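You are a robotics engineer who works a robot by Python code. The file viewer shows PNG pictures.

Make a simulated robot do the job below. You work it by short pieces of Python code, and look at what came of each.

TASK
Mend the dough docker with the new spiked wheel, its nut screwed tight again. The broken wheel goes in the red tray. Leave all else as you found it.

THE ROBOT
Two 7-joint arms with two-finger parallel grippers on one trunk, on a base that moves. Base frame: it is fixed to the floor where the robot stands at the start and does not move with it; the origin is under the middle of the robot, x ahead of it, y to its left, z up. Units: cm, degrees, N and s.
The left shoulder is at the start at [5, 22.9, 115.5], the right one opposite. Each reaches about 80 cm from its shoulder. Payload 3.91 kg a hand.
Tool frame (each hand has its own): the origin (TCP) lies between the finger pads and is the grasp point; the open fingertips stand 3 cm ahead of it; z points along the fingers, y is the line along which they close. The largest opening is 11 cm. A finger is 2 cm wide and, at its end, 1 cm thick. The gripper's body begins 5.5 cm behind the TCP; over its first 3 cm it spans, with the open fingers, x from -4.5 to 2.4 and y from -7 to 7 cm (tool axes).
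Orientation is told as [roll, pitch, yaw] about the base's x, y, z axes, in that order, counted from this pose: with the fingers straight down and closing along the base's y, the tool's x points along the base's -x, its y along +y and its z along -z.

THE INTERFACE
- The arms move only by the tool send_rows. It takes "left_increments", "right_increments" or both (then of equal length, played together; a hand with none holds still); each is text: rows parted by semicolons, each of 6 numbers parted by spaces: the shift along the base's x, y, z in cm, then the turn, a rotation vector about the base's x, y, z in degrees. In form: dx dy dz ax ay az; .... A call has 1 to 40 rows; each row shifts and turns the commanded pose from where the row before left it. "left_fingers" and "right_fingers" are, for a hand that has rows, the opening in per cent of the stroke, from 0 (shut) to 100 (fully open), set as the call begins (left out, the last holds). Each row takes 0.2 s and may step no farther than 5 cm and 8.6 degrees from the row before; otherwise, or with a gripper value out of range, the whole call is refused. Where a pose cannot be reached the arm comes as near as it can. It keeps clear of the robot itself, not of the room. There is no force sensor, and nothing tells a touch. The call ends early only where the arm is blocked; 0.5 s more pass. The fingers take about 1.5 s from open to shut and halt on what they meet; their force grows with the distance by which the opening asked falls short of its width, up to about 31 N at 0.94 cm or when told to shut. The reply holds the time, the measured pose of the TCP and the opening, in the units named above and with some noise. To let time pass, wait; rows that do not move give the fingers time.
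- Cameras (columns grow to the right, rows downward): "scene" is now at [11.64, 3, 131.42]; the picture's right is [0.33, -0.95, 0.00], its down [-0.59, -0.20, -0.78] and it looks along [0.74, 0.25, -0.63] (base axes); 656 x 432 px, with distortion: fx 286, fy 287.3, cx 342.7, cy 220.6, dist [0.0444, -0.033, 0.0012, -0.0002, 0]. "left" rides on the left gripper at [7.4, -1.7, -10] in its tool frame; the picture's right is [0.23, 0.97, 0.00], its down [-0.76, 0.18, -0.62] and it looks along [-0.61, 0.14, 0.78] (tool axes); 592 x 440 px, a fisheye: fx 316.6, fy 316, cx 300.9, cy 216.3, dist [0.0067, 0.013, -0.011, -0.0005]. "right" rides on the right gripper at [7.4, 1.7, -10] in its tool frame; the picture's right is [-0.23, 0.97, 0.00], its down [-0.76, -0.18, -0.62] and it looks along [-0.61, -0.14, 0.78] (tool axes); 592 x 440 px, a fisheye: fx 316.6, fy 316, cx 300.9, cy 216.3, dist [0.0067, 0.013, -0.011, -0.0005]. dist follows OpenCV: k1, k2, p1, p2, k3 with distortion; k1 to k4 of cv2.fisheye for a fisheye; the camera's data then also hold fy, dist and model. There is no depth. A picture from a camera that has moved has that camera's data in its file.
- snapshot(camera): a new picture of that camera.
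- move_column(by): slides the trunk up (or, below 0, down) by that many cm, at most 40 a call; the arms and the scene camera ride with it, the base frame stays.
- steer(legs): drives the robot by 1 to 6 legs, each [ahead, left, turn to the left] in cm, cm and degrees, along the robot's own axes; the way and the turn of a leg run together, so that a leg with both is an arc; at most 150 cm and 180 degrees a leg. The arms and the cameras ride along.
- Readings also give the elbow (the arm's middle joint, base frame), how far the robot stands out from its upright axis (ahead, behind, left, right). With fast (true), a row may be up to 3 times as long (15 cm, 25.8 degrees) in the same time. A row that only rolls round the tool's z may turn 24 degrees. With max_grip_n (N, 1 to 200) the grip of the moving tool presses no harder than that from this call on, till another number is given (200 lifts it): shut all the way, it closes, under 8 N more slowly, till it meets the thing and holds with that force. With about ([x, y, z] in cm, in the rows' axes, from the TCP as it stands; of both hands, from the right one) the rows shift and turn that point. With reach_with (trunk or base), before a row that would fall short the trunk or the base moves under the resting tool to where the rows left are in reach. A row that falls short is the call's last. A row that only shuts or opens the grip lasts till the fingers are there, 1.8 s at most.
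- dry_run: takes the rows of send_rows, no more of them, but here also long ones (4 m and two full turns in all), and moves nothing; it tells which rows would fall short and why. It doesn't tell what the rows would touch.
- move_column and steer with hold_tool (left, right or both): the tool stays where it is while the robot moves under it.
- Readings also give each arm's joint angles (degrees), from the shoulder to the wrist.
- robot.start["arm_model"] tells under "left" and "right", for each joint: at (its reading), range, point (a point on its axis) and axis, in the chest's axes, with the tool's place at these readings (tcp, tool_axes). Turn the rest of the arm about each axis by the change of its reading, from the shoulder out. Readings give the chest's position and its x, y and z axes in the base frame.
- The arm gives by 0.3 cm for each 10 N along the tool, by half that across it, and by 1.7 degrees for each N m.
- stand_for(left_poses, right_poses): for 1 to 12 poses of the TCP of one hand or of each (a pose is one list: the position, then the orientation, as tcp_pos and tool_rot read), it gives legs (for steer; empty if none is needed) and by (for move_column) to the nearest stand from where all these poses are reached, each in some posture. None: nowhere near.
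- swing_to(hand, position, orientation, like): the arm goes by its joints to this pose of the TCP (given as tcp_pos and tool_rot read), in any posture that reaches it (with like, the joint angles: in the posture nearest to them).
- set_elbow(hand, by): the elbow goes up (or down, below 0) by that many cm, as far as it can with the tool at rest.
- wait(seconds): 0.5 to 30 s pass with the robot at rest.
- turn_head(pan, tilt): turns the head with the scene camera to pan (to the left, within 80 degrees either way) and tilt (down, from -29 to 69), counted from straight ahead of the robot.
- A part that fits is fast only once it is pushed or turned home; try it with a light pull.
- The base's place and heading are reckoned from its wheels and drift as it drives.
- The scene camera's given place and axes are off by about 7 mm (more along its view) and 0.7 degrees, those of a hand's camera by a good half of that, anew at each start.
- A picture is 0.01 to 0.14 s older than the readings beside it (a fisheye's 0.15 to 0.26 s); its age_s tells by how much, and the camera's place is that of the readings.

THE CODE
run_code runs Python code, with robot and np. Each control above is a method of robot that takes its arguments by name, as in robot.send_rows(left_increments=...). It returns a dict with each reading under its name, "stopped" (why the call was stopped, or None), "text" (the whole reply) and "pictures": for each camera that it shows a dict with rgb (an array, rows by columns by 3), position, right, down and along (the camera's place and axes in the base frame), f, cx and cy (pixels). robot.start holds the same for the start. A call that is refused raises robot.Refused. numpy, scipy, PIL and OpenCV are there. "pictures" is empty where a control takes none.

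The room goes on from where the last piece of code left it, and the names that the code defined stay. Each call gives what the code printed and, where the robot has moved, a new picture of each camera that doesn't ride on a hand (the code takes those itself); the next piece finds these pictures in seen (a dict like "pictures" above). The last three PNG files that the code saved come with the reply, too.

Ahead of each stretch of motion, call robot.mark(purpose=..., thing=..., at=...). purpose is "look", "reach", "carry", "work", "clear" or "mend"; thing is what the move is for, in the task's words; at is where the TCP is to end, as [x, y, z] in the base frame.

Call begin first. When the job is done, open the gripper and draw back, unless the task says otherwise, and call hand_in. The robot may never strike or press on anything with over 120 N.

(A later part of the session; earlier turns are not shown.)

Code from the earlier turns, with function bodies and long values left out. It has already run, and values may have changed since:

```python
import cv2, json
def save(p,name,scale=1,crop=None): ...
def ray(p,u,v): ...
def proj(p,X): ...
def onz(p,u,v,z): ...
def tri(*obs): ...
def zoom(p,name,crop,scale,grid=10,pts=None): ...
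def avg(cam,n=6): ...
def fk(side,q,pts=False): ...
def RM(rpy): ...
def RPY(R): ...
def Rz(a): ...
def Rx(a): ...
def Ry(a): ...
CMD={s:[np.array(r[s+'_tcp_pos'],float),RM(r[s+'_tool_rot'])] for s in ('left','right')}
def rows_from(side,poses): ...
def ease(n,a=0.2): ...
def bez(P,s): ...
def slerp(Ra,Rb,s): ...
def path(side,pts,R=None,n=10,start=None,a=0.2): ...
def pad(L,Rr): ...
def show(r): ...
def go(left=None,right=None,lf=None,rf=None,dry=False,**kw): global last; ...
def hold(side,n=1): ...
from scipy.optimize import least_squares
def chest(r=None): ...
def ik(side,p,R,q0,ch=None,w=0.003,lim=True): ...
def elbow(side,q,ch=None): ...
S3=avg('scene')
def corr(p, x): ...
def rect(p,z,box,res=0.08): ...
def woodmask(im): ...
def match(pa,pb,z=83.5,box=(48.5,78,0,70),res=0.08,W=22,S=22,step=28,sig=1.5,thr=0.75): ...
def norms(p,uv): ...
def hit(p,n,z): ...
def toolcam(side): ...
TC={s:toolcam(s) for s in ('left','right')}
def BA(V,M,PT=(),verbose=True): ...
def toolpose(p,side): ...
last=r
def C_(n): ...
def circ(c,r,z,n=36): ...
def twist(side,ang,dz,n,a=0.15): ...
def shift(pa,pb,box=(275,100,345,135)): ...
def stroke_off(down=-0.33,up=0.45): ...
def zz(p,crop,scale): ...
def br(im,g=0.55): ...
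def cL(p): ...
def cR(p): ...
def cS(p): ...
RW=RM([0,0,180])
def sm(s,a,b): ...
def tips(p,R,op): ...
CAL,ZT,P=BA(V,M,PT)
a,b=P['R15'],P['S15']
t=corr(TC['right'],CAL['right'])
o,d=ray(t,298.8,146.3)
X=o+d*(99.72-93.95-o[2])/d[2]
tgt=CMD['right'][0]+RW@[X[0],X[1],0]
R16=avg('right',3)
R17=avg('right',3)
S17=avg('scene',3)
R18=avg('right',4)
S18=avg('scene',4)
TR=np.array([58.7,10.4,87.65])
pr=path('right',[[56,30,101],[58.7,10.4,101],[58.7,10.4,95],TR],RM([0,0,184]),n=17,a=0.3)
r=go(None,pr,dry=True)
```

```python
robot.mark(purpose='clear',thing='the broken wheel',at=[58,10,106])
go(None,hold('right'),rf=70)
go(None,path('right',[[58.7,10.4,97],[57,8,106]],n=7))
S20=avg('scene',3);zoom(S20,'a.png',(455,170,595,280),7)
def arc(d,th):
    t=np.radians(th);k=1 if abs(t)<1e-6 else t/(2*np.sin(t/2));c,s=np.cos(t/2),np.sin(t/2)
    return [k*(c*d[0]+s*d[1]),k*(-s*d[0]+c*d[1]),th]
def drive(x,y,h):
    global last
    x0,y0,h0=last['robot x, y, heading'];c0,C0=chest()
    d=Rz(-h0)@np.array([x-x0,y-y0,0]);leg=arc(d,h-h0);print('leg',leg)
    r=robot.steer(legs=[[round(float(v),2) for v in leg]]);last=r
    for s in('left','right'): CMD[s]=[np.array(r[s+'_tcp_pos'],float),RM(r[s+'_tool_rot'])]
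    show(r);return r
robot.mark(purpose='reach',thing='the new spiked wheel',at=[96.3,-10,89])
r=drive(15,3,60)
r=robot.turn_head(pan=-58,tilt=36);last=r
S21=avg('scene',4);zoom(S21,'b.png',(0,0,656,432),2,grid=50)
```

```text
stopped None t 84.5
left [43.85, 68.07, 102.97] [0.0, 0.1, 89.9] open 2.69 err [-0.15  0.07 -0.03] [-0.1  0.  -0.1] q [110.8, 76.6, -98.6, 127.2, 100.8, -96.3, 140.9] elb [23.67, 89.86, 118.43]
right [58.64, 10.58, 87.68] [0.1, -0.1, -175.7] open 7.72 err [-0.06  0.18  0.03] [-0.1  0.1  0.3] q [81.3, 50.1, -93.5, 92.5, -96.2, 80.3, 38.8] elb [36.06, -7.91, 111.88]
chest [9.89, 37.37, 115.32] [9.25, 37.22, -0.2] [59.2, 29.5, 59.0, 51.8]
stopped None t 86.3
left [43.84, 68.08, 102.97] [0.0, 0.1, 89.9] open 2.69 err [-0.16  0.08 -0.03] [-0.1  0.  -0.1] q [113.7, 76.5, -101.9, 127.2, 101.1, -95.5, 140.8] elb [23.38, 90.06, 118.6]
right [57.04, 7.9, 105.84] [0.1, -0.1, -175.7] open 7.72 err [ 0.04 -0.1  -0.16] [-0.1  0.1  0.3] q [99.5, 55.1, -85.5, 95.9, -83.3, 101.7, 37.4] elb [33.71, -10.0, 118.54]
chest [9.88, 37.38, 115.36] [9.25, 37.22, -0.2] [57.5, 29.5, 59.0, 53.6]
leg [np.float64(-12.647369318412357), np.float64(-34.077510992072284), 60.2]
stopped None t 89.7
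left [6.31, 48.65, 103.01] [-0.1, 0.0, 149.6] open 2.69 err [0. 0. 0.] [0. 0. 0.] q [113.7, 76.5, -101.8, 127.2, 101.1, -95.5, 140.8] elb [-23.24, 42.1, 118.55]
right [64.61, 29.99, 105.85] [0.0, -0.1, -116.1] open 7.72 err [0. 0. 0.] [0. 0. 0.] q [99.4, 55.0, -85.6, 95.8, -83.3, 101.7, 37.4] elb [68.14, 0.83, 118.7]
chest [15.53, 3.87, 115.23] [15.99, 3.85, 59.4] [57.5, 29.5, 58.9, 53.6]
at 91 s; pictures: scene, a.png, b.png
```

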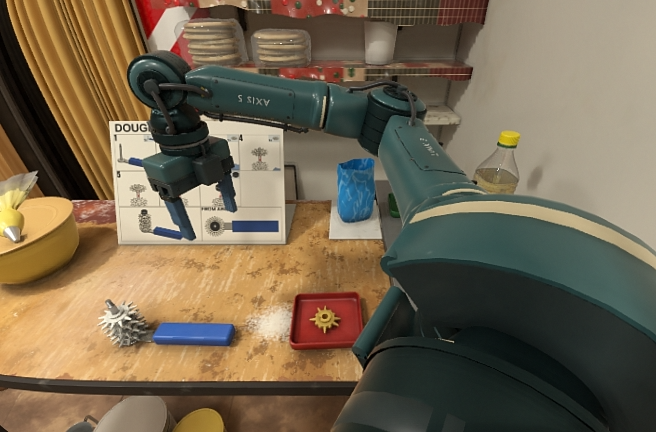

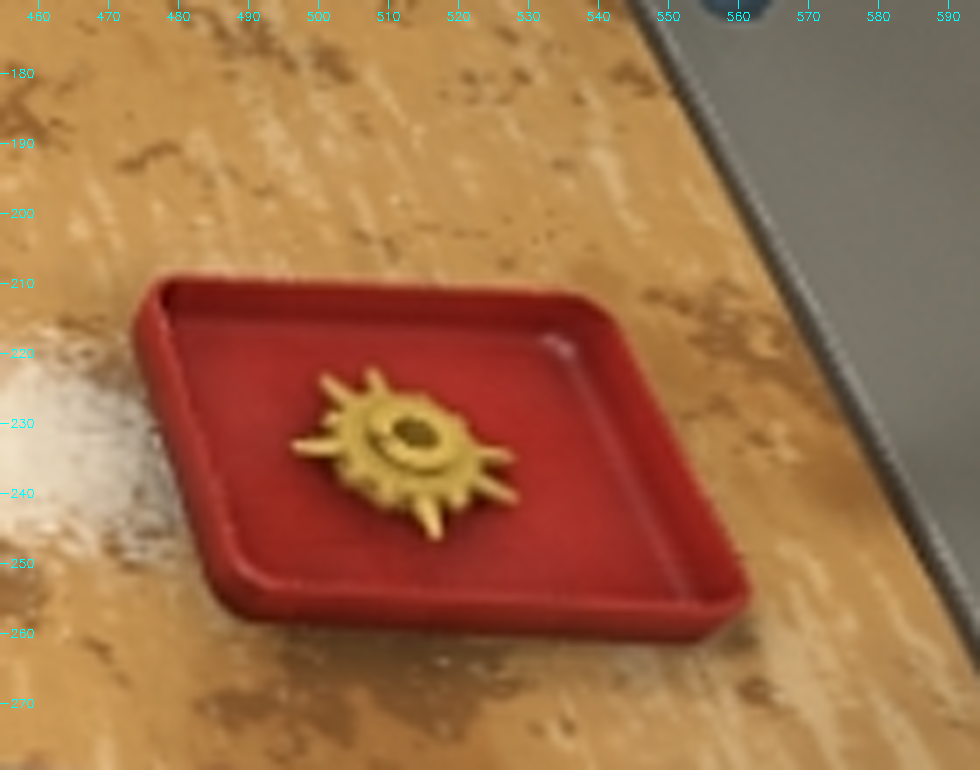

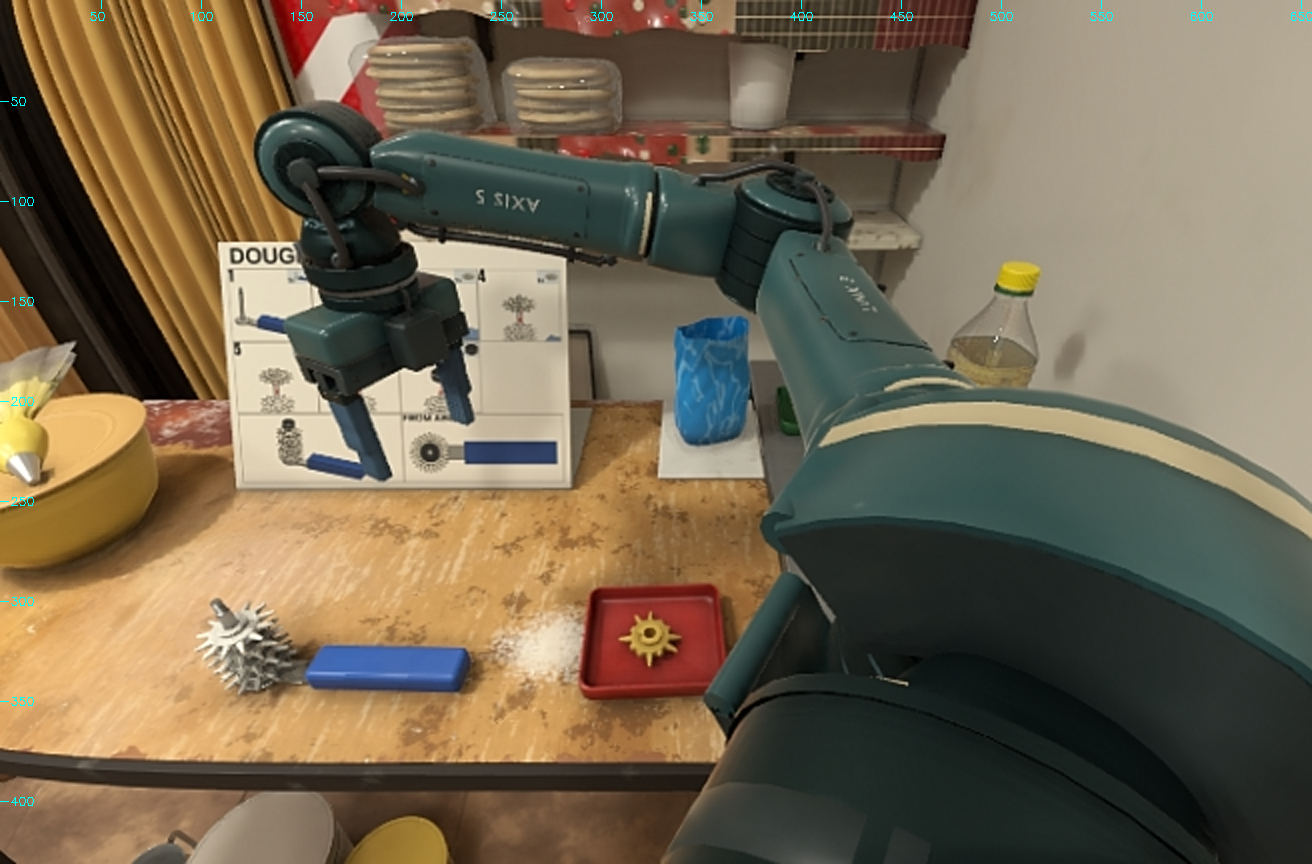

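```python
def register(pref,pnew,sig=2.5,S=30,box=(48.5,78,0,70)):
    # 2D rigid map from the reference frame to the present readings' frame
    m=match(pref,pnew,z=ZT,sig=sig,S=S,box=box,step=24)
    A=hit(pref,norms(pref,m[:,:2]),ZT)[0][:,:2];B=hit(pnew,norms(pnew,m[:,2:]),ZT)[0][:,:2];c=np.array([55,30.])
    f=lambda x:((A-c)@Rz(x[2])[:2,:2].T+c+x[:2]-B).ravel()
    s=least_squares(f,np.r_[np.median(B-A,0),0],loss='cauchy',f_scale=0.1)
    print('n',len(m),'map',s.x.round(2),'med res',np.median(np.abs(s.fun)).round(3))
    x=s.x;return lambda X:np.r_[Rz(x[2])[:2,:2]@(np.array(X[:2])-c)+c+x[:2],X[2:]],x
T21,x21=register(P['S2'],cS(S21))
def movecam(p,T,x):
    q=dict(p);q['position']=T(p['position'])
    for k in('right','down','along'): q[k]=Rz(x[2])@p[k]
    return q
s2n=movecam(P['S2'],T21,x21);s21=cS(S21)
R21=avg('right',3)
print('wheel',T21([96.3,-10,86.7]))
zoom(S21,'a.png',(320,40,540,250),5,grid=20);zoom(S3,'b.png',(440,0,656,170),5,grid=20)
```

```text
n 278 map [ 0.12  0.45 -0.42] med res 0.012
wheel [96.12417241 -9.84907859 86.7       ]
at 91 s; pictures: a.png, b.png
```

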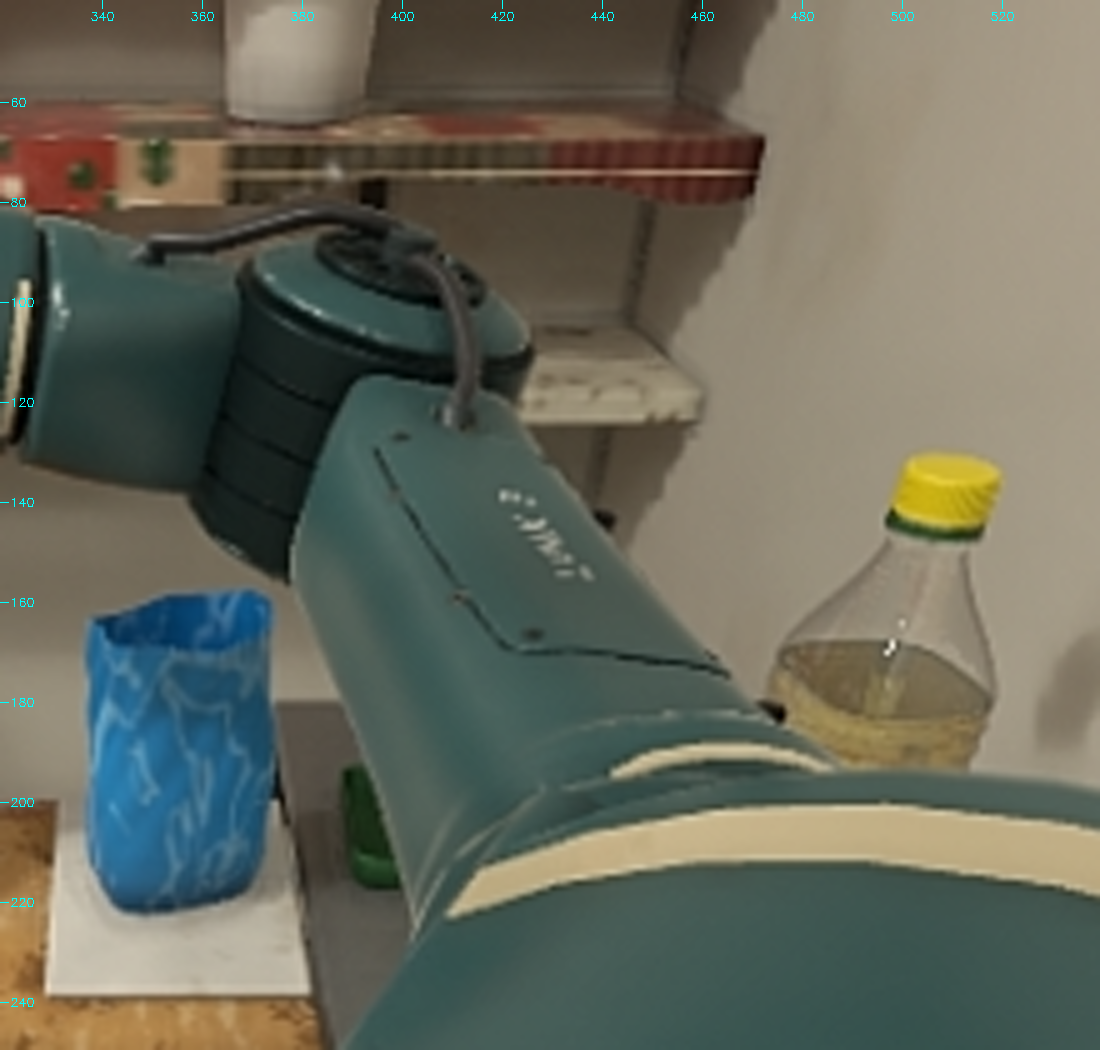

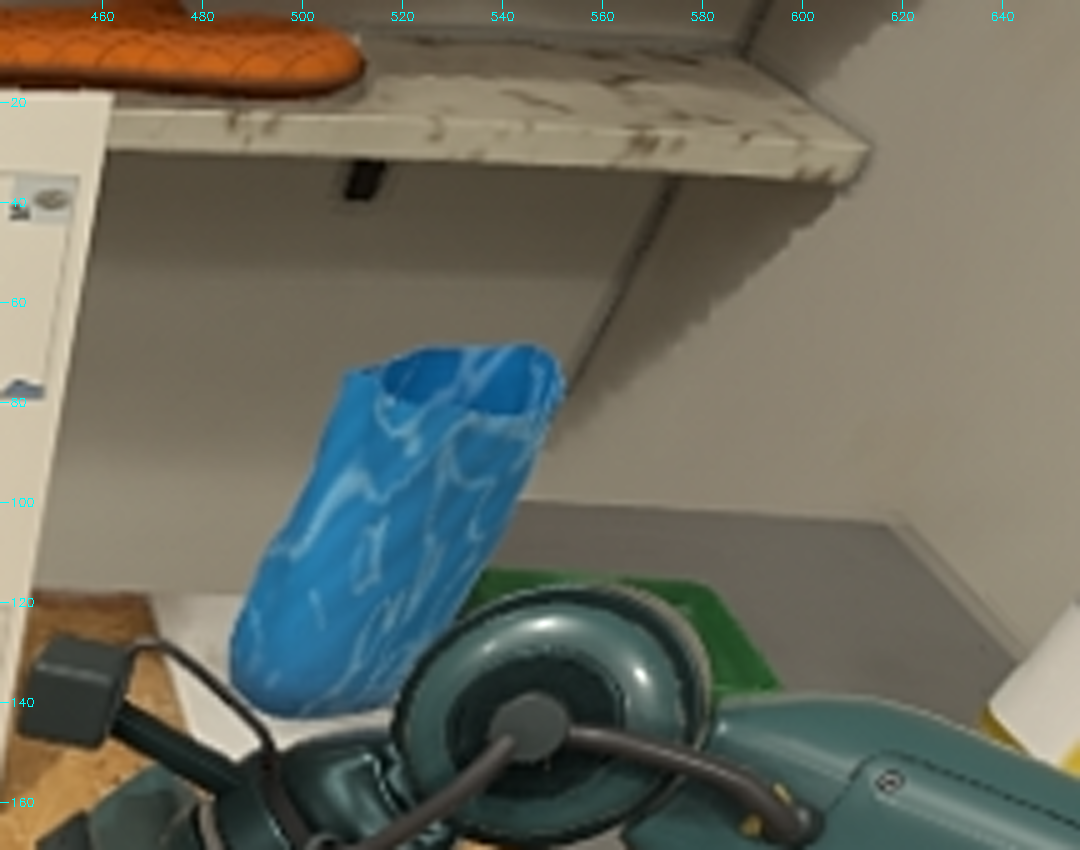

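```python
print('shelf corner',tri((s2n,613,29),(s21,460,117.5)))
print('bag top left',tri((s2n,509,75),(s21,338,164.5)),'right',tri((s2n,551,73),(s21,373.5,160)))
print('green near-left bottom',tri((s2n,543,140),(s21,390,216.5)))
for z in(108,110,112): print('bottle cap',onz(s21,510,133,z))
NW=np.array([96.1,-9.85])
RN=RM([0,0,180])
pr=path('right',[[68,5,107],[76,-10,107],[90,-9.85,104],[96.1,-9.85,97]],RN,n=19,a=0.25)
q=np.array(last['right_joint angles'])
for p,R in pr+[(np.r_[NW,88.8],RN)]:
    q,e=ik('right',p,R,q);print(p.round(0),q.round(0),round(e,2),elbow('right',q).round(0))
r=go(None,pr+[(np.r_[NW,93],RN),(np.r_[NW,88.8],RN)],dry=True)
```

```text
shelf corner (array([141.23389557, -35.6095547 ,  98.25913452]), [0.1, 0.1])
bag top left (array([ 94.18425625,   9.75043429, 100.17735551]), [0.02, 0.02]) right (array([ 95.07061566,   0.57131927, 100.92947911]), [0.14, 0.14])
green near-left bottom (array([92.8259288 , -4.94444933, 84.92619213]), [0.06, 0.06])
bottle cap [ 95.52386933 -31.64958875 108.        ]
bottle cap [ 89.67731931 -28.46856828 110.        ]
bottle cap [ 83.83076928 -25.28754781 112.        ]
[ 65.  28. 106.] [100.  58. -85.  98. -83. 102.  38.] 0.0 [ 69.  -1. 118.]
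[ 65.  25. 106.] [100.  63. -85. 103. -82. 103.  40.] 0.0 [ 69.  -4. 118.]
[ 66.  22. 106.] [101.  70. -84. 108. -81. 104.  40.] 0.0 [ 68.  -7. 118.]
[ 67.  17. 106.] [102.  79. -84. 113. -81. 106.  40.] 0.0 [ 68. -12. 117.]
[ 69.  12. 106.] [102.  88. -83. 116. -81. 108.  38.] 0.0 [ 66. -17. 116.]
[ 70.   7. 106.] [103.  96. -82. 116. -82. 109.  34.] 0.0 [ 64. -20. 115.]
[ 72.   4. 106.] [103. 101. -82. 114. -84. 111.  30.] 0.0 [ 62. -23. 115.]
[ 75.   0. 106.] [103. 105. -81. 110. -86. 111.  27.] 0.0 [ 61. -24. 114.]
[ 77.  -3. 106.] [103. 107. -81. 105. -88. 111.  23.] 0.0 [ 60. -25. 114.]
[ 79.  -5. 105.] [102. 108. -82.  99. -91. 110.  21.] 0.0 [ 60. -25. 114.]
[ 82.  -7. 105.] [102. 107. -82.  93. -93. 109.  19.] 0.0 [ 60. -25. 114.]
[ 84.  -8. 104.] [101. 106. -83.  86. -94. 107.  17.] 0.0 [ 61. -24. 114.]
[ 87.  -9. 103.] [100. 103. -84.  78. -96. 105.  16.] 0.0 [ 62. -23. 115.]
[ 89.  -9. 102.] [ 99. 100. -86.  70. -96. 102.  16.] 0.0 [ 63. -22. 115.]
[ 92. -10. 101.] [ 98.  96. -88.  62. -96.  99.  15.] 0.0 [ 64. -20. 115.]
[ 94. -10.  99.] [ 97.  92. -89.  54. -95.  96.  15.] 0.0 [ 65. -19. 115.]
[ 95. -10.  98.] [ 95.  89. -91.  47. -93.  94.  15.] 0.0 [ 66. -17. 116.]
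[ 96. -10.  97.] [ 94.  87. -92.  43. -92.  92.  14.] 0.0 [ 66. -16. 116.]
[ 96. -10.  97.] [ 93.  86. -92.  40. -91.  91.  14.] 0.0 [ 67. -15. 115.]
[ 96. -10.  89.] [ 78.  83. -97.  37. -75.  77.  12.] 0.0 [ 67. -14. 114.]
every row is in reach
at 91 s; pictures: scene
```

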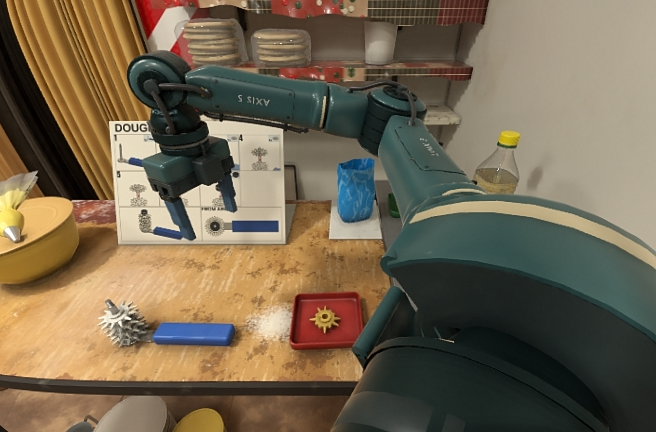

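```python
pr=path('right',[[72,10,107],[84,-9,107],[95,-9.85,105],[96.1,-9.85,97.5]],RN,n=18,a=0.25)
q=np.array(last['right_joint angles'])
for p,R in pr:
    q,e=ik('right',p,R,q);print(p.round(0),elbow('right',q).round(0),end=';')
r=go(None,pr,dry=True)
if 'every row' in r['text']:
    go(None,pr,rf=70)
    R22=avg('right',4);S22=avg('scene',3)
    zoom(R22,'a.png',(0,0,592,440),2,grid=50);zoom(R22,'b.png',(220,50,380,200),7)
```

```text
[ 65.  29. 106.] [ 69.  -1. 119.];[ 66.  26. 106.] [ 69.  -3. 118.];[ 68.  22. 106.] [ 69.  -7. 118.];[ 70.  18. 106.] [ 68. -11. 117.];[ 73.  13. 106.] [ 66. -15. 116.];[ 75.   8. 106.] [ 65. -18. 116.];[ 78.   4. 106.] [ 64. -20. 115.];[ 81.   1. 106.] [ 63. -21. 115.];[ 83.  -2. 106.] [ 63. -22. 115.];[ 86.  -5. 105.] [ 63. -22. 115.];[ 88.  -6. 105.] [ 63. -21. 115.];[ 90.  -8. 104.] [ 64. -20. 115.];[ 92.  -9. 103.] [ 65. -19. 116.];[ 94.  -9. 102.] [ 65. -18. 116.];[ 95. -10. 100.] [ 66. -16. 116.];[ 96. -10.  99.] [ 66. -16. 116.];[ 96. -10.  98.] [ 66. -15. 116.];[ 96. -10.  98.] [ 67. -15. 116.];every row is in reach
Traceback (most recent call last):
  File "code43", line 8, in <module>
    go(None,pr,rf=70)
    ~~^^^^^^^^^^^^^^^
  File "code13", line 43, in go
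    r=robot.send_rows(**a,**kw)
Refused: row 4 steps farther than a row can; nothing moved
at 91 s; pictures: scene
```

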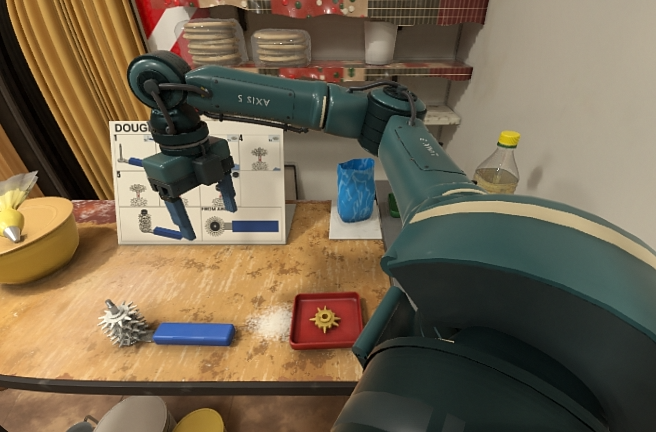

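```python
pr=path('right',[[72,10,107],[84,-9,107],[95,-9.85,105],[96.1,-9.85,97.5]],RN,n=21,a=0.25)
go(None,pr,rf=70)
R22=avg('right',4);S22=avg('scene',3)
zoom(R22,'a.png',(0,0,592,440),2,grid=50);zoom(R22,'b.png',(220,50,380,200),7)
```

```text
stopped None t 96.0
left [6.14, 48.7, 102.82] [0.0, 0.1, 149.6] open 2.69 err [-0.17  0.05 -0.19] [-0.1 -0.  -0. ] q [113.4, 76.6, -102.0, 127.3, 100.8, -95.3, 140.8] elb [-23.06, 42.02, 118.73]
right [96.1, -9.97, 97.56] [0.4, 0.2, -180.0] open 7.72 err [ 0.   -0.12  0.06] [-0.4 -0.2 -0. ] q [85.0, 85.6, -80.9, 40.4, -93.8, 92.3, 14.2] elb [66.62, -15.25, 115.21]
chest [15.48, 3.91, 115.43] [15.97, 3.88, 59.4] [39.6, 29.5, 59.0, 86.1]
at 96 s; pictures: scene, a.png, b.png
```

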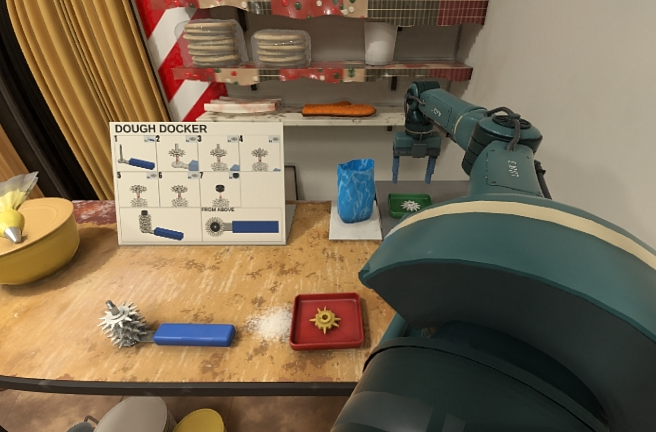

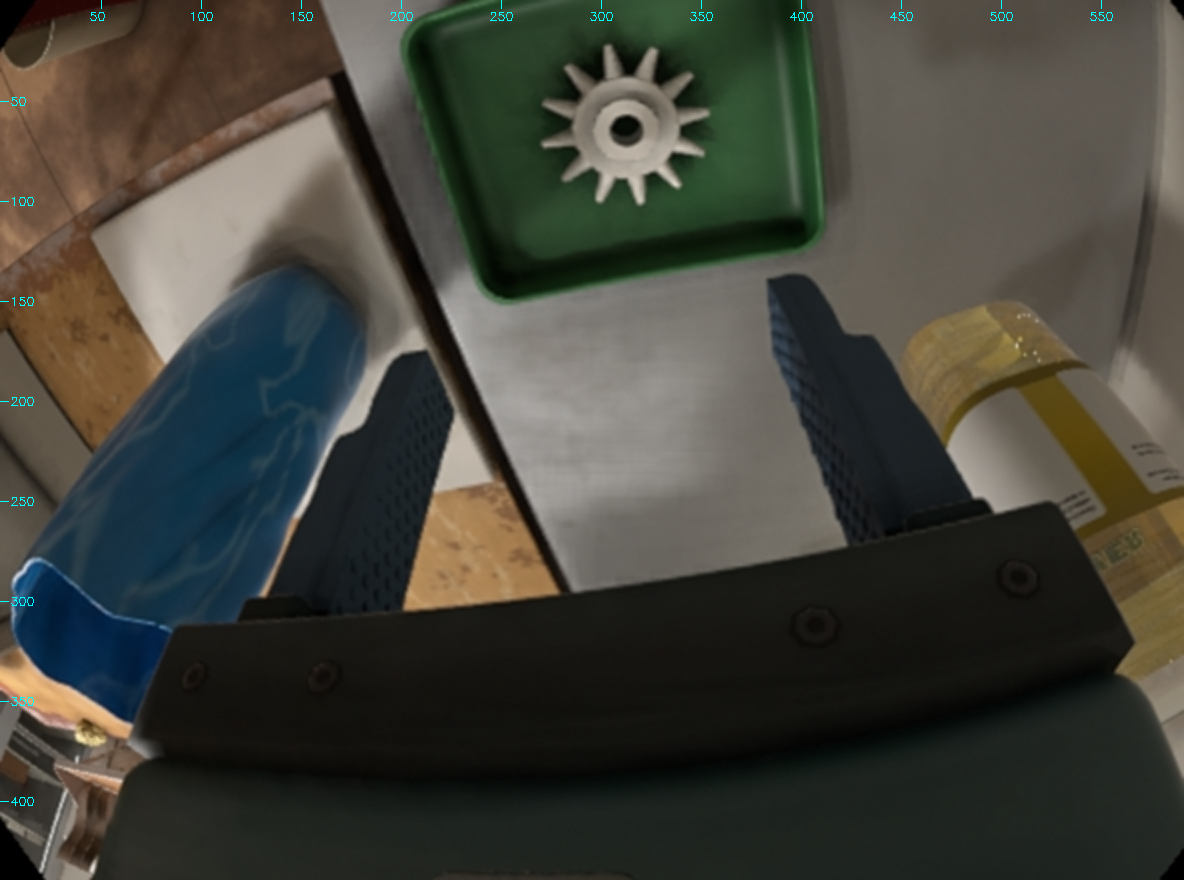

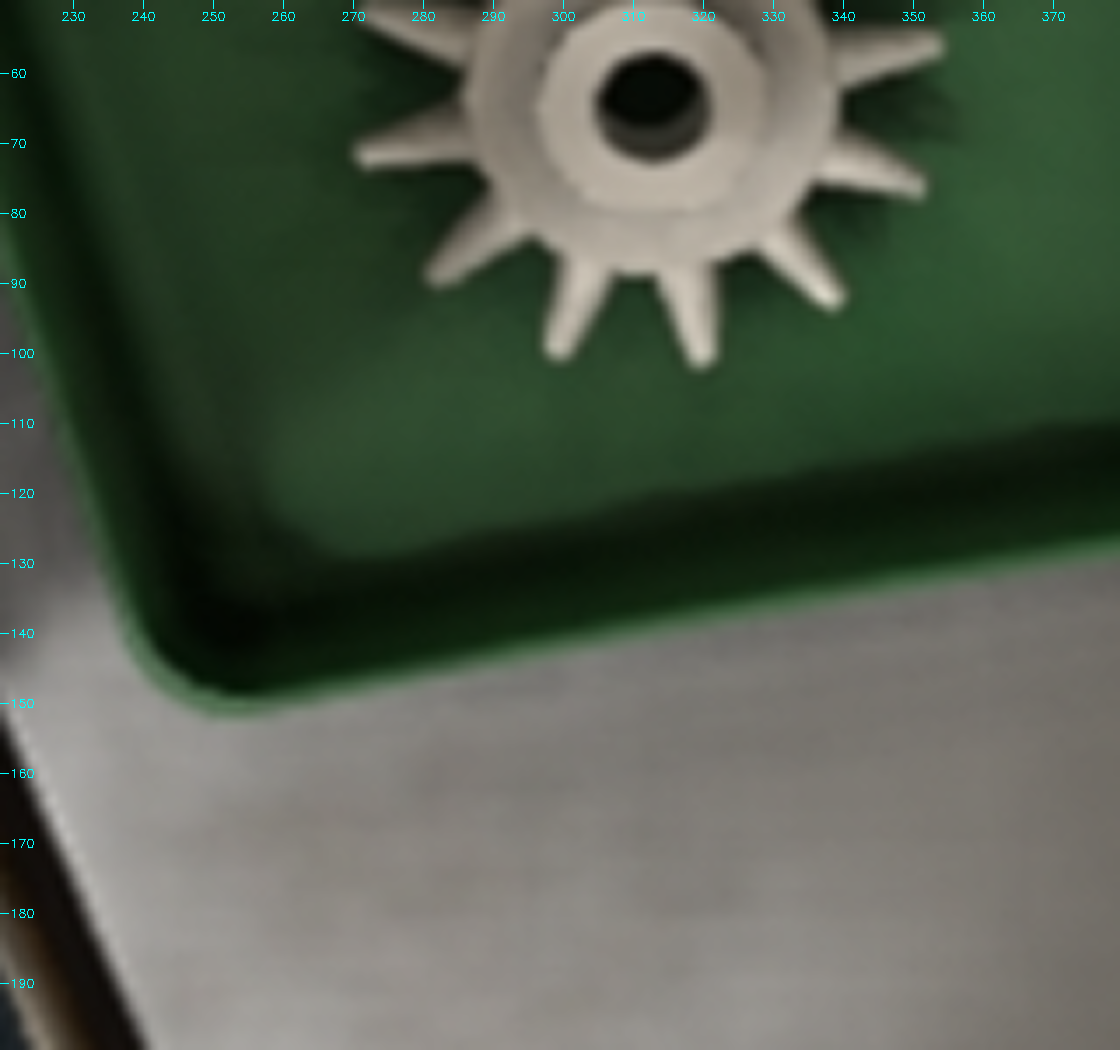

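```python
zoom(S22,'a.png',(385,185,440,225),18,grid=5)
a=cR(R22)
g=R22['rgb'].astype(float);m=((g[...,0]>90)&(g[...,0]>g[...,1]-5)).astype(np.uint8);m[:,:262]=0;m[:,365:]=0;m[112:]=0;m[:12]=0
cs=max(cv2.findContours(m,cv2.RETR_EXTERNAL,cv2.CHAIN_APPROX_NONE)[0],key=len)[:,0,:].astype(float)
def spikes(cam,cs,z):
    X=hit(cam,norms(cam,cs),z)[0][:,:2];c=X.mean(0)
    for it in range(3):
        rr=np.linalg.norm(X-c,axis=1);an=np.arctan2(*(X-c).T[::-1]);w=np.clip(rr-0.85*rr.max(),0,None)
        ph=np.angle((w*np.exp(12j*an)).sum())/12
        T=[]
        for k in range(12):
            d=np.array([np.cos(ph+k*np.pi/6),np.sin(ph+k*np.pi/6)]);s=(X-c)@d;sel=s>s.max()-0.12;T.append(X[sel].mean(0)+d*0.05)
        T=np.array(T);c=T.mean(0)
    return c,np.degrees(ph),np.linalg.norm(T-c,axis=1)
for z in (86,86.5,87):
    c,ph,rr=spikes(a,cs,z);print(z,c.round(2),round(ph,1),rr.mean().round(3),rr.std().round(3),'bore',onz(a,312.8,64.8,z+.8).round(2))
print('tri with S2',tri((a,312.8,64.8),(s2n,563,125.4)))
print(toolpose(R22,'right')[0],RPY(toolpose(R22,'right')[1]))
for uv in [(17,281),(85,315),(60,300),(183,170)]: print(uv,onz(a,*uv,100.7).round(1))
```

```text
86 [ 99.12 -11.53] -0.8 2.753 0.024 bore [ 99.14 -11.55  86.8 ]
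86.5 [ 99.22 -11.53] -0.8 2.689 0.023 bore [ 99.24 -11.55  87.3 ]
87 [ 99.32 -11.53] -0.8 2.624 0.024 bore [ 99.34 -11.55  87.8 ]
tri with S2 (array([ 98.97888442, -11.50562628,  85.8886546 ]), [0.05, 0.05])
[96.00464557 -9.93157767 97.68584543] [  0.31783067   0.19306449 179.96950682]
(17, 281) [ 97.5   3.4 100.7]
(85, 315) [ 94.8   0.4 100.7]
(60, 300) [ 96.    1.2 100.7]
(183, 170) [100.3  -8.  100.7]
at 96 s; pictures: a.png
```

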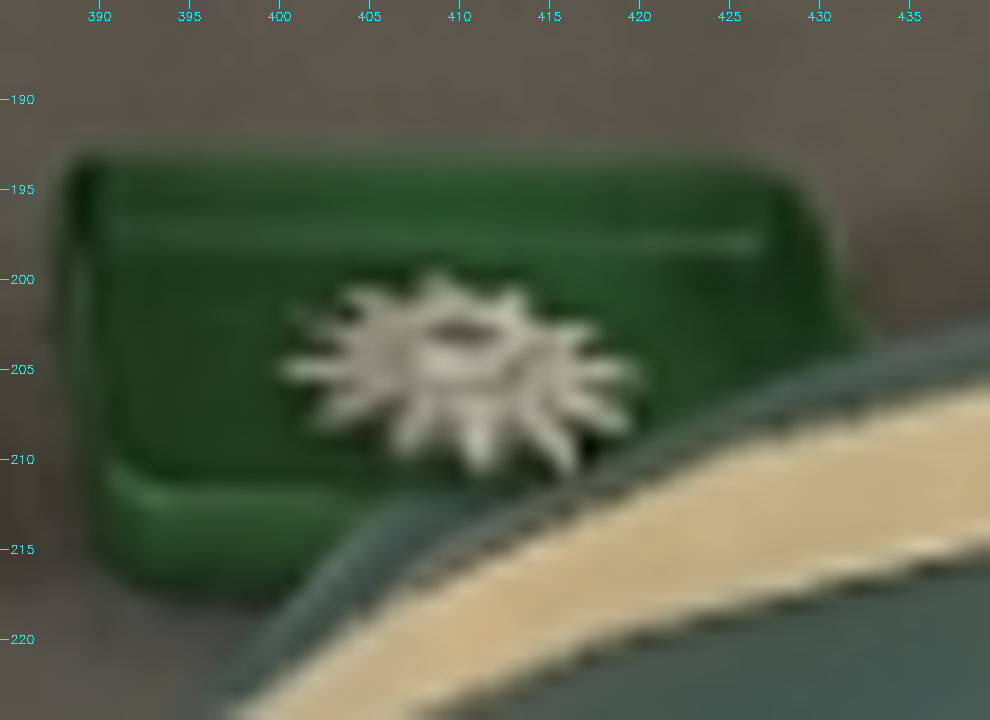

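```python
NWc=np.array([98.97,-11.52,85.1])
RN=Rz(-15.8)@Ry(-12)@RM([0,0,180]);print(RN[:,2],RPY(RN))
G=NWc-2.37*RN[:,2];print(G)
pr=path('right',[G+[0,0,8],G+[0,0,4]],RN,n=8)
r=go(None,pr+[(G,RN)],dry=True)
if 'every row' in r['text']:
    go(None,pr)
    R23=avg('right',4)
    zoom(R23,'a.png',(150,30,450,260),4)
```

```text
[ 0.20005637 -0.05661025 -0.9781476 ] [ -0.   12.  164.2]
[ 98.4958664  -11.38583372  87.41820981]
every row is in reach
stopped None t 97.8
left [6.14, 48.7, 102.82] [0.0, 0.1, 149.6] open 2.69 err [-0.17  0.05 -0.19] [-0.1 -0.  -0. ] q [113.4, 76.6, -102.0, 127.3, 100.8, -95.3, 140.8] elb [-23.06, 42.02, 118.73]
right [98.53, -11.52, 91.39] [0.1, 12.0, 164.2] open 7.72 err [ 0.03 -0.13 -0.03] [-0.1  0.  -0. ] q [73.5, 88.6, -86.9, 46.1, -87.8, 70.1, 33.9] elb [65.83, -17.2, 114.76]
chest [15.48, 3.91, 115.43] [15.97, 3.88, 59.4] [39.6, 29.5, 59.0, 87.0]
at 98 s; pictures: scene, a.png
```

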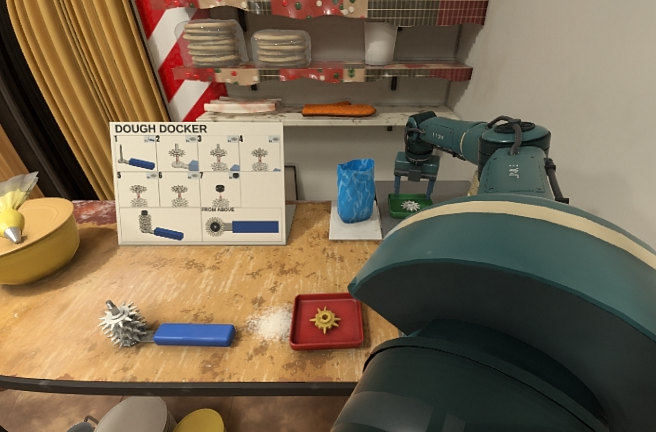

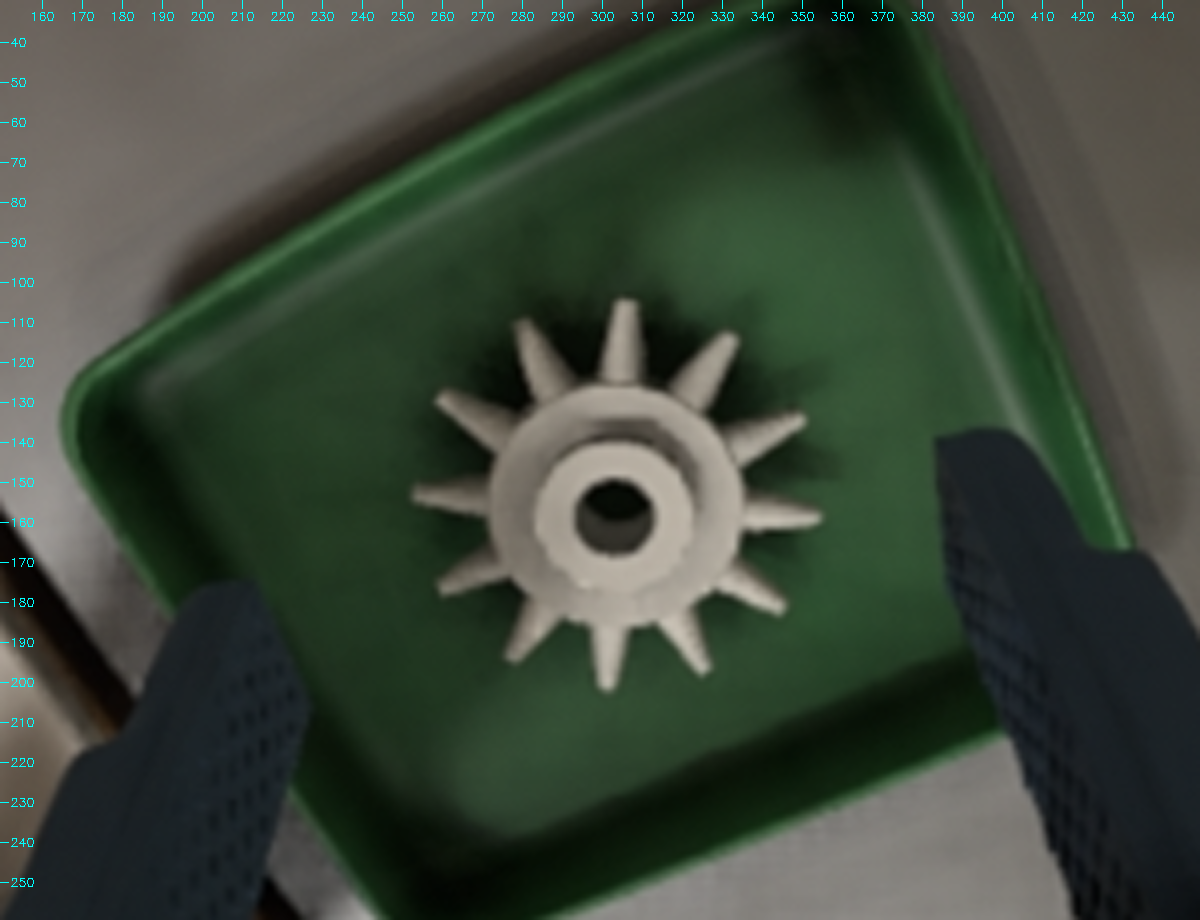

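```python
a=cR(R23)
def wcont(p,box,thr=75):
    g=p['rgb'].astype(float);m=((g[...,0]>thr)&(g[...,0]>g[...,1]-5)).astype(np.uint8);k=np.zeros_like(m);k[box[1]:box[3],box[0]:box[2]]=1
    return max(cv2.findContours(m*k,cv2.RETR_EXTERNAL,cv2.CHAIN_APPROX_NONE)[0],key=len)[:,0,:].astype(float)
cs23=wcont(R23,(245,95,362,208))
for z in (84.8,85.1,85.4):
    c,ph,rr=spikes(a,cs23,z);c2,_,r2=spikes(cR(R22),cs,z);print(z,c.round(2),round(ph,1),rr.mean().round(3),rr.std().round(3),'| R22',c2.round(2),r2.mean().round(3),'bore',onz(a,303,158.7,z+.8).round(2))
print(tri((a,303,158.7),(s2n,563,125.4),(cR(R22),312.8,64.8),(cS(S22),410.2,202.9)))
print(toolpose(R23,'right')[0],RPY(toolpose(R23,'right')[1]),CMD['right'][0])
print('R15 spikes r',[np.linalg.norm(onz(P['R15'],u,v,91.92)[:2]-onz(P['R15'],u2,v2,91.92)[:2])/2 for u,v,u2,v2 in ((252.5,141,347.7,121),(309.5,173,287.5,84.5))])
```

```text
84.8 [ 98.89 -11.56] -1.0 2.887 0.018 | R22 [ 98.89 -11.53] 2.909 bore [ 98.91 -11.57  85.6 ]
85.1 [ 98.96 -11.61] -1.0 2.838 0.018 | R22 [ 98.94 -11.53] 2.871 bore [ 98.99 -11.62  85.9 ]
85.4 [ 99.03 -11.65] -1.0 2.788 0.017 | R22 [ 99.   -11.53] 2.833 bore [ 99.06 -11.67  86.2 ]
(array([ 98.99721946, -11.53874869,  85.90008051]), [0.08, 0.07, 0.04, 0.05])
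[ 98.50226015 -11.42601972  91.40339738] [  0.188548    11.90199944 164.19768805] [ 98.4958664  -11.38583372  91.41820981]
R15 spikes r [np.float64(2.8869925899925373), np.float64(2.94705845260459)]
at 98 s; pictures: none, as the robot has not moved
```

```python
NWc=np.array([98.96,-11.56,85.06]);G=NWc-2.37*RN[:,2]
go(None,path('right',[G],n=5))
R24=avg('right',2)
robot.mark(purpose='work',thing='grip the new spiked wheel',at=G.tolist())
go(None,hold('right'),rf=0,max_grip_n=16)
R25=avg('right',3)
zoom(R24,'a.png',(170,70,430,270),4);zoom(R25,'b.png',(170,70,430,270),4)
```

```text
stopped None t 99.1
left [6.1, 48.71, 102.82] [-0.1, 0.1, 149.6] open 2.7 err [-0.21  0.06 -0.19] [-0.1 -0.1  0. ] q [113.4, 76.6, -102.0, 127.3, 100.8, -95.3, 140.8] elb [-22.63, 42.12, 118.86]
right [98.51, -11.49, 87.61] [0.0, 12.1, 164.1] open 7.72 err [ 0.02 -0.06  0.23] [-0.  -0.1 -0.1] q [67.5, 86.3, -90.1, 43.5, -81.0, 63.4, 32.8] elb [66.23, -15.7, 113.96]
chest [15.43, 3.92, 115.44] [15.97, 3.88, 59.4] [39.6, 29.5, 59.1, 86.9]
stopped None t 100.8
left [6.13, 48.77, 102.88] [-0.1, 0.1, 149.6] open 2.7 err [-0.18  0.12 -0.13] [-0.1 -0.1  0. ] q [113.4, 76.6, -102.0, 127.3, 100.8, -95.3, 140.8] elb [-23.1, 42.3, 118.64]
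right [98.54, -11.54, 87.62] [0.1, 11.8, 164.2] open 5.59 err [ 0.05 -0.11  0.24] [-0.   0.2 -0. ] q [67.5, 86.1, -90.0, 43.0, -81.0, 63.6, 32.4] elb [66.08, -15.82, 113.66]
chest [15.47, 3.83, 115.5] [15.96, 3.88, 59.4] [39.5, 29.5, 59.1, 87.0]
at 101 s; pictures: scene, a.png, b.png
```

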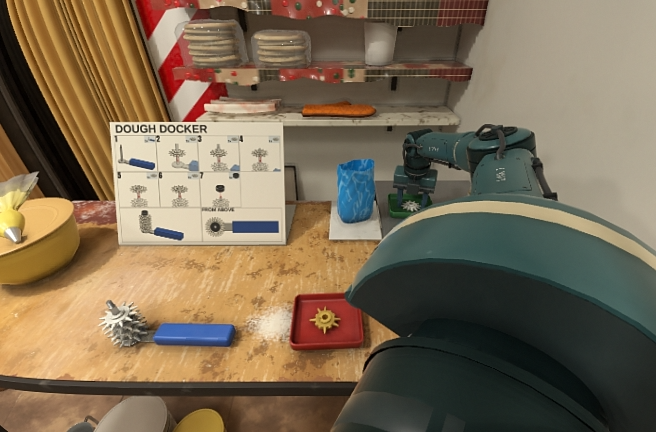

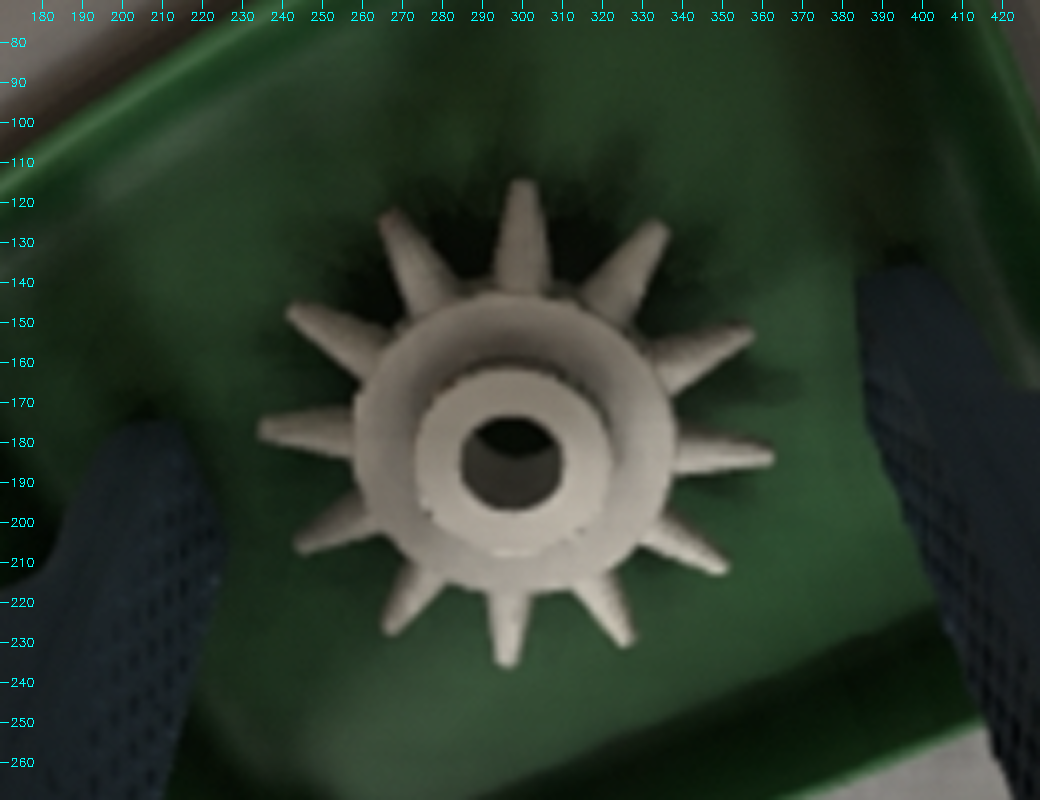

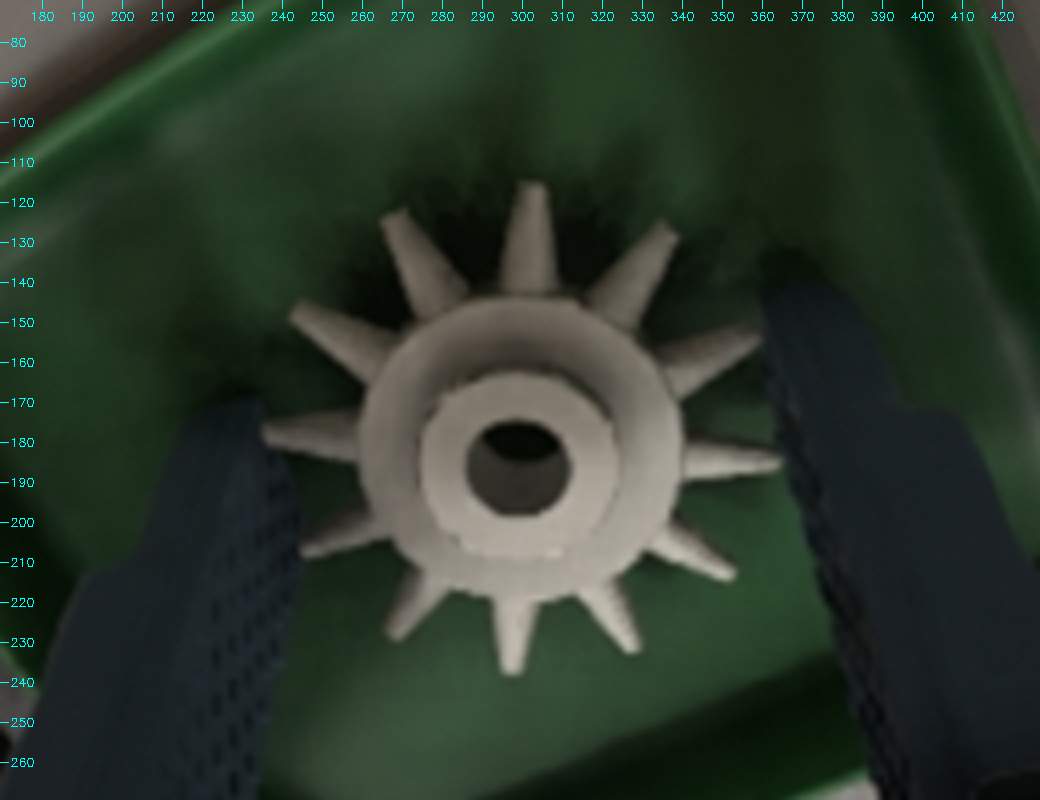

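```python
AX=T21([54.97,45.2,93.9]);print('axle',AX)
robot.mark(purpose='carry',thing='the new spiked wheel',at=[AX[0],AX[1],94.4])
go(None,path('right',[G+[0,0,3],G+[-1,0.2,6.5]],n=6))
R26=avg('right',3);zoom(R26,'b.png',(170,70,430,270),4)
RI=Rz(62)@Ry(-12)@RM([0,0,180])
PRE=np.array([AX[0],AX[1],100.5])-2.5*RI[:,2]-Rz(62)@[4.5,0,0];print(PRE)
pr=path('right',[[96,-11,108],[76,-14,110],[62,12,109],PRE],lambda s:slerp(RN,RI,sm(s,0.25,1)),n=30,a=0.22)
q=np.array(last['right_joint angles']);pp=CMD['right'][0]
for p,R in pr:
    q,e=ik('right',p,R,q);print(p.round(0),round(np.linalg.norm(p-pp),1),q.round(0),round(e,2),elbow('right',q).round(0));pp=p
r=go(None,pr,dry=True)
```

```text
axle [55.19947742 45.65207671 93.9       ]
stopped None t 102.4
left [6.2, 48.83, 103.02] [0.0, 0.1, 149.6] open 2.7 err [-0.11  0.18  0.01] [-0.1 -0.  -0. ] q [113.4, 76.6, -102.0, 127.3, 100.8, -95.3, 140.8] elb [-22.86, 42.05, 119.0]
right [97.58, -11.27, 93.92] [0.1, 11.8, 164.3] open 5.59 err [ 0.09 -0.04  0.04] [-0.   0.2  0.1] q [74.1, 92.2, -82.4, 52.6, -91.8, 74.3, 36.7] elb [64.9, -18.63, 115.63]
chest [15.5, 4.02, 115.51] [15.97, 3.88, 59.4] [39.6, 29.5, 59.0, 86.0]
[ 52.84283382  41.21987472 102.945369  ]
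[ 97. -11.  94.] 0.5 [ 75.  93. -82.  53. -92.  75.  37.] 0.0 [ 65. -18. 116.]
[ 97. -11.  95.] 0.8 [ 75.  93. -81.  54. -93.  76.  37.] 0.0 [ 65. -19. 116.]
[ 97. -11.  96.] 1.1 [ 76.  94. -79.  55. -95.  78.  38.] 0.0 [ 65. -19. 116.]
[ 97. -11.  98.] 1.4 [ 77.  95. -78.  58. -96.  81.  39.] 0.0 [ 64. -20. 116.]
[ 96. -11.  99.] 1.7 [ 78.  97. -76.  61. -97.  83.  40.] 0.0 [ 64. -20. 116.]
[ 95. -11. 101.] 1.9 [ 79.  99. -74.  65. -98.  86.  42.] 0.0 [ 63. -21. 117.]
[ 93. -11. 102.] 2.0 [ 79. 101. -73.  70. -99.  89.  44.] 0.0 [ 62. -22. 117.]
[ 92. -11. 103.] 2.0 [ 80. 104. -71.  75. -99.  91.  46.] 0.0 [ 61. -23. 117.]
[ 90. -10. 104.] 2.1 [ 80. 106. -70.  80. -98.  93.  48.] 0.0 [ 61. -24. 117.]
[ 88. -10. 105.] 2.2 [ 81. 108. -70.  86. -97.  94.  47.] 0.0 [ 60. -25. 117.]
[ 86.  -9. 106.] 2.3 [ 82. 111. -69.  91. -96.  95.  46.] 0.0 [ 59. -26. 118.]
[ 84.  -8. 107.] 2.4 [ 83. 112. -68.  97. -94.  96.  46.] 0.0 [ 58. -27. 118.]
[ 82.  -6. 107.] 2.6 [ 83. 114. -67. 102. -93.  97.  46.] 0.0 [ 58. -27. 118.]
[ 80.  -5. 108.] 2.7 [ 84. 114. -67. 107. -91.  98.  46.] 0.0 [ 57. -27. 117.]
[ 77.  -3. 108.] 2.9 [ 85. 114. -66. 112. -90.  99.  47.] 0.0 [ 57. -27. 117.]
[ 75.  -1. 108.] 3.1 [ 85. 113. -65. 117. -88. 100.  49.] 0.0 [ 58. -27. 117.]
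[ 73.   1. 108.] 3.2 [ 85. 111. -64. 121. -87. 100.  51.] 0.0 [ 58. -26. 117.]
[ 71.   4. 108.] 3.4 [ 85. 108. -63. 125. -86. 101.  54.] 0.0 [ 60. -25. 117.]
[ 69.   7. 108.] 3.6 [ 85. 103. -62. 128. -85. 101.  58.] 0.0 [ 62. -23. 117.]
[ 66.  10. 108.] 3.8 [ 85.  97. -62. 129. -85. 102.  61.] 0.0 [ 64. -20. 117.]
[ 64.  13. 107.] 4.0 [ 85.  89. -62. 130. -86. 103.  65.] 0.0 [ 66. -17. 116.]
[ 62.  17. 107.] 4.2 [ 85.  81. -63. 129. -88. 104.  68.] 0.0 [ 67. -13. 116.]
[ 61.  21. 106.] 4.4 [ 85.  72. -64. 127. -90. 104.  70.] 0.0 [ 68.  -8. 115.]
[ 59.  25. 106.] 4.5 [ 85.  63. -66. 123. -93. 104.  70.] 0.0 [ 69.  -3. 115.]
[ 57.  29. 105.] 4.6 [ 85.  55. -68. 118. -95. 103.  69.] 0.0 [ 69.   1. 115.]
[ 56.  33. 105.] 4.0 [ 86.  48. -70. 112. -98. 102.  67.] 0.0 [ 68.   5. 114.]
[ 55.  36. 104.] 3.3 [  86.   42.  -71.  107. -100.  101.   64.] 0.0 [ 67.   8. 114.]
[ 54.  38. 104.] 2.6 [  86.   38.  -72.  103. -101.  100.   61.] 0.0 [ 66.  10. 114.]
[ 53.  40. 103.] 1.9 [  86.   35.  -73.   99. -102.   99.   59.] 0.0 [ 65.  11. 114.]
[ 53.  41. 103.] 1.1 [  86.   33.  -74.   97. -102.   98.   58.] 0.0 [ 65.  12. 114.]
every row is in reach
at 102 s; pictures: scene, b.png
```

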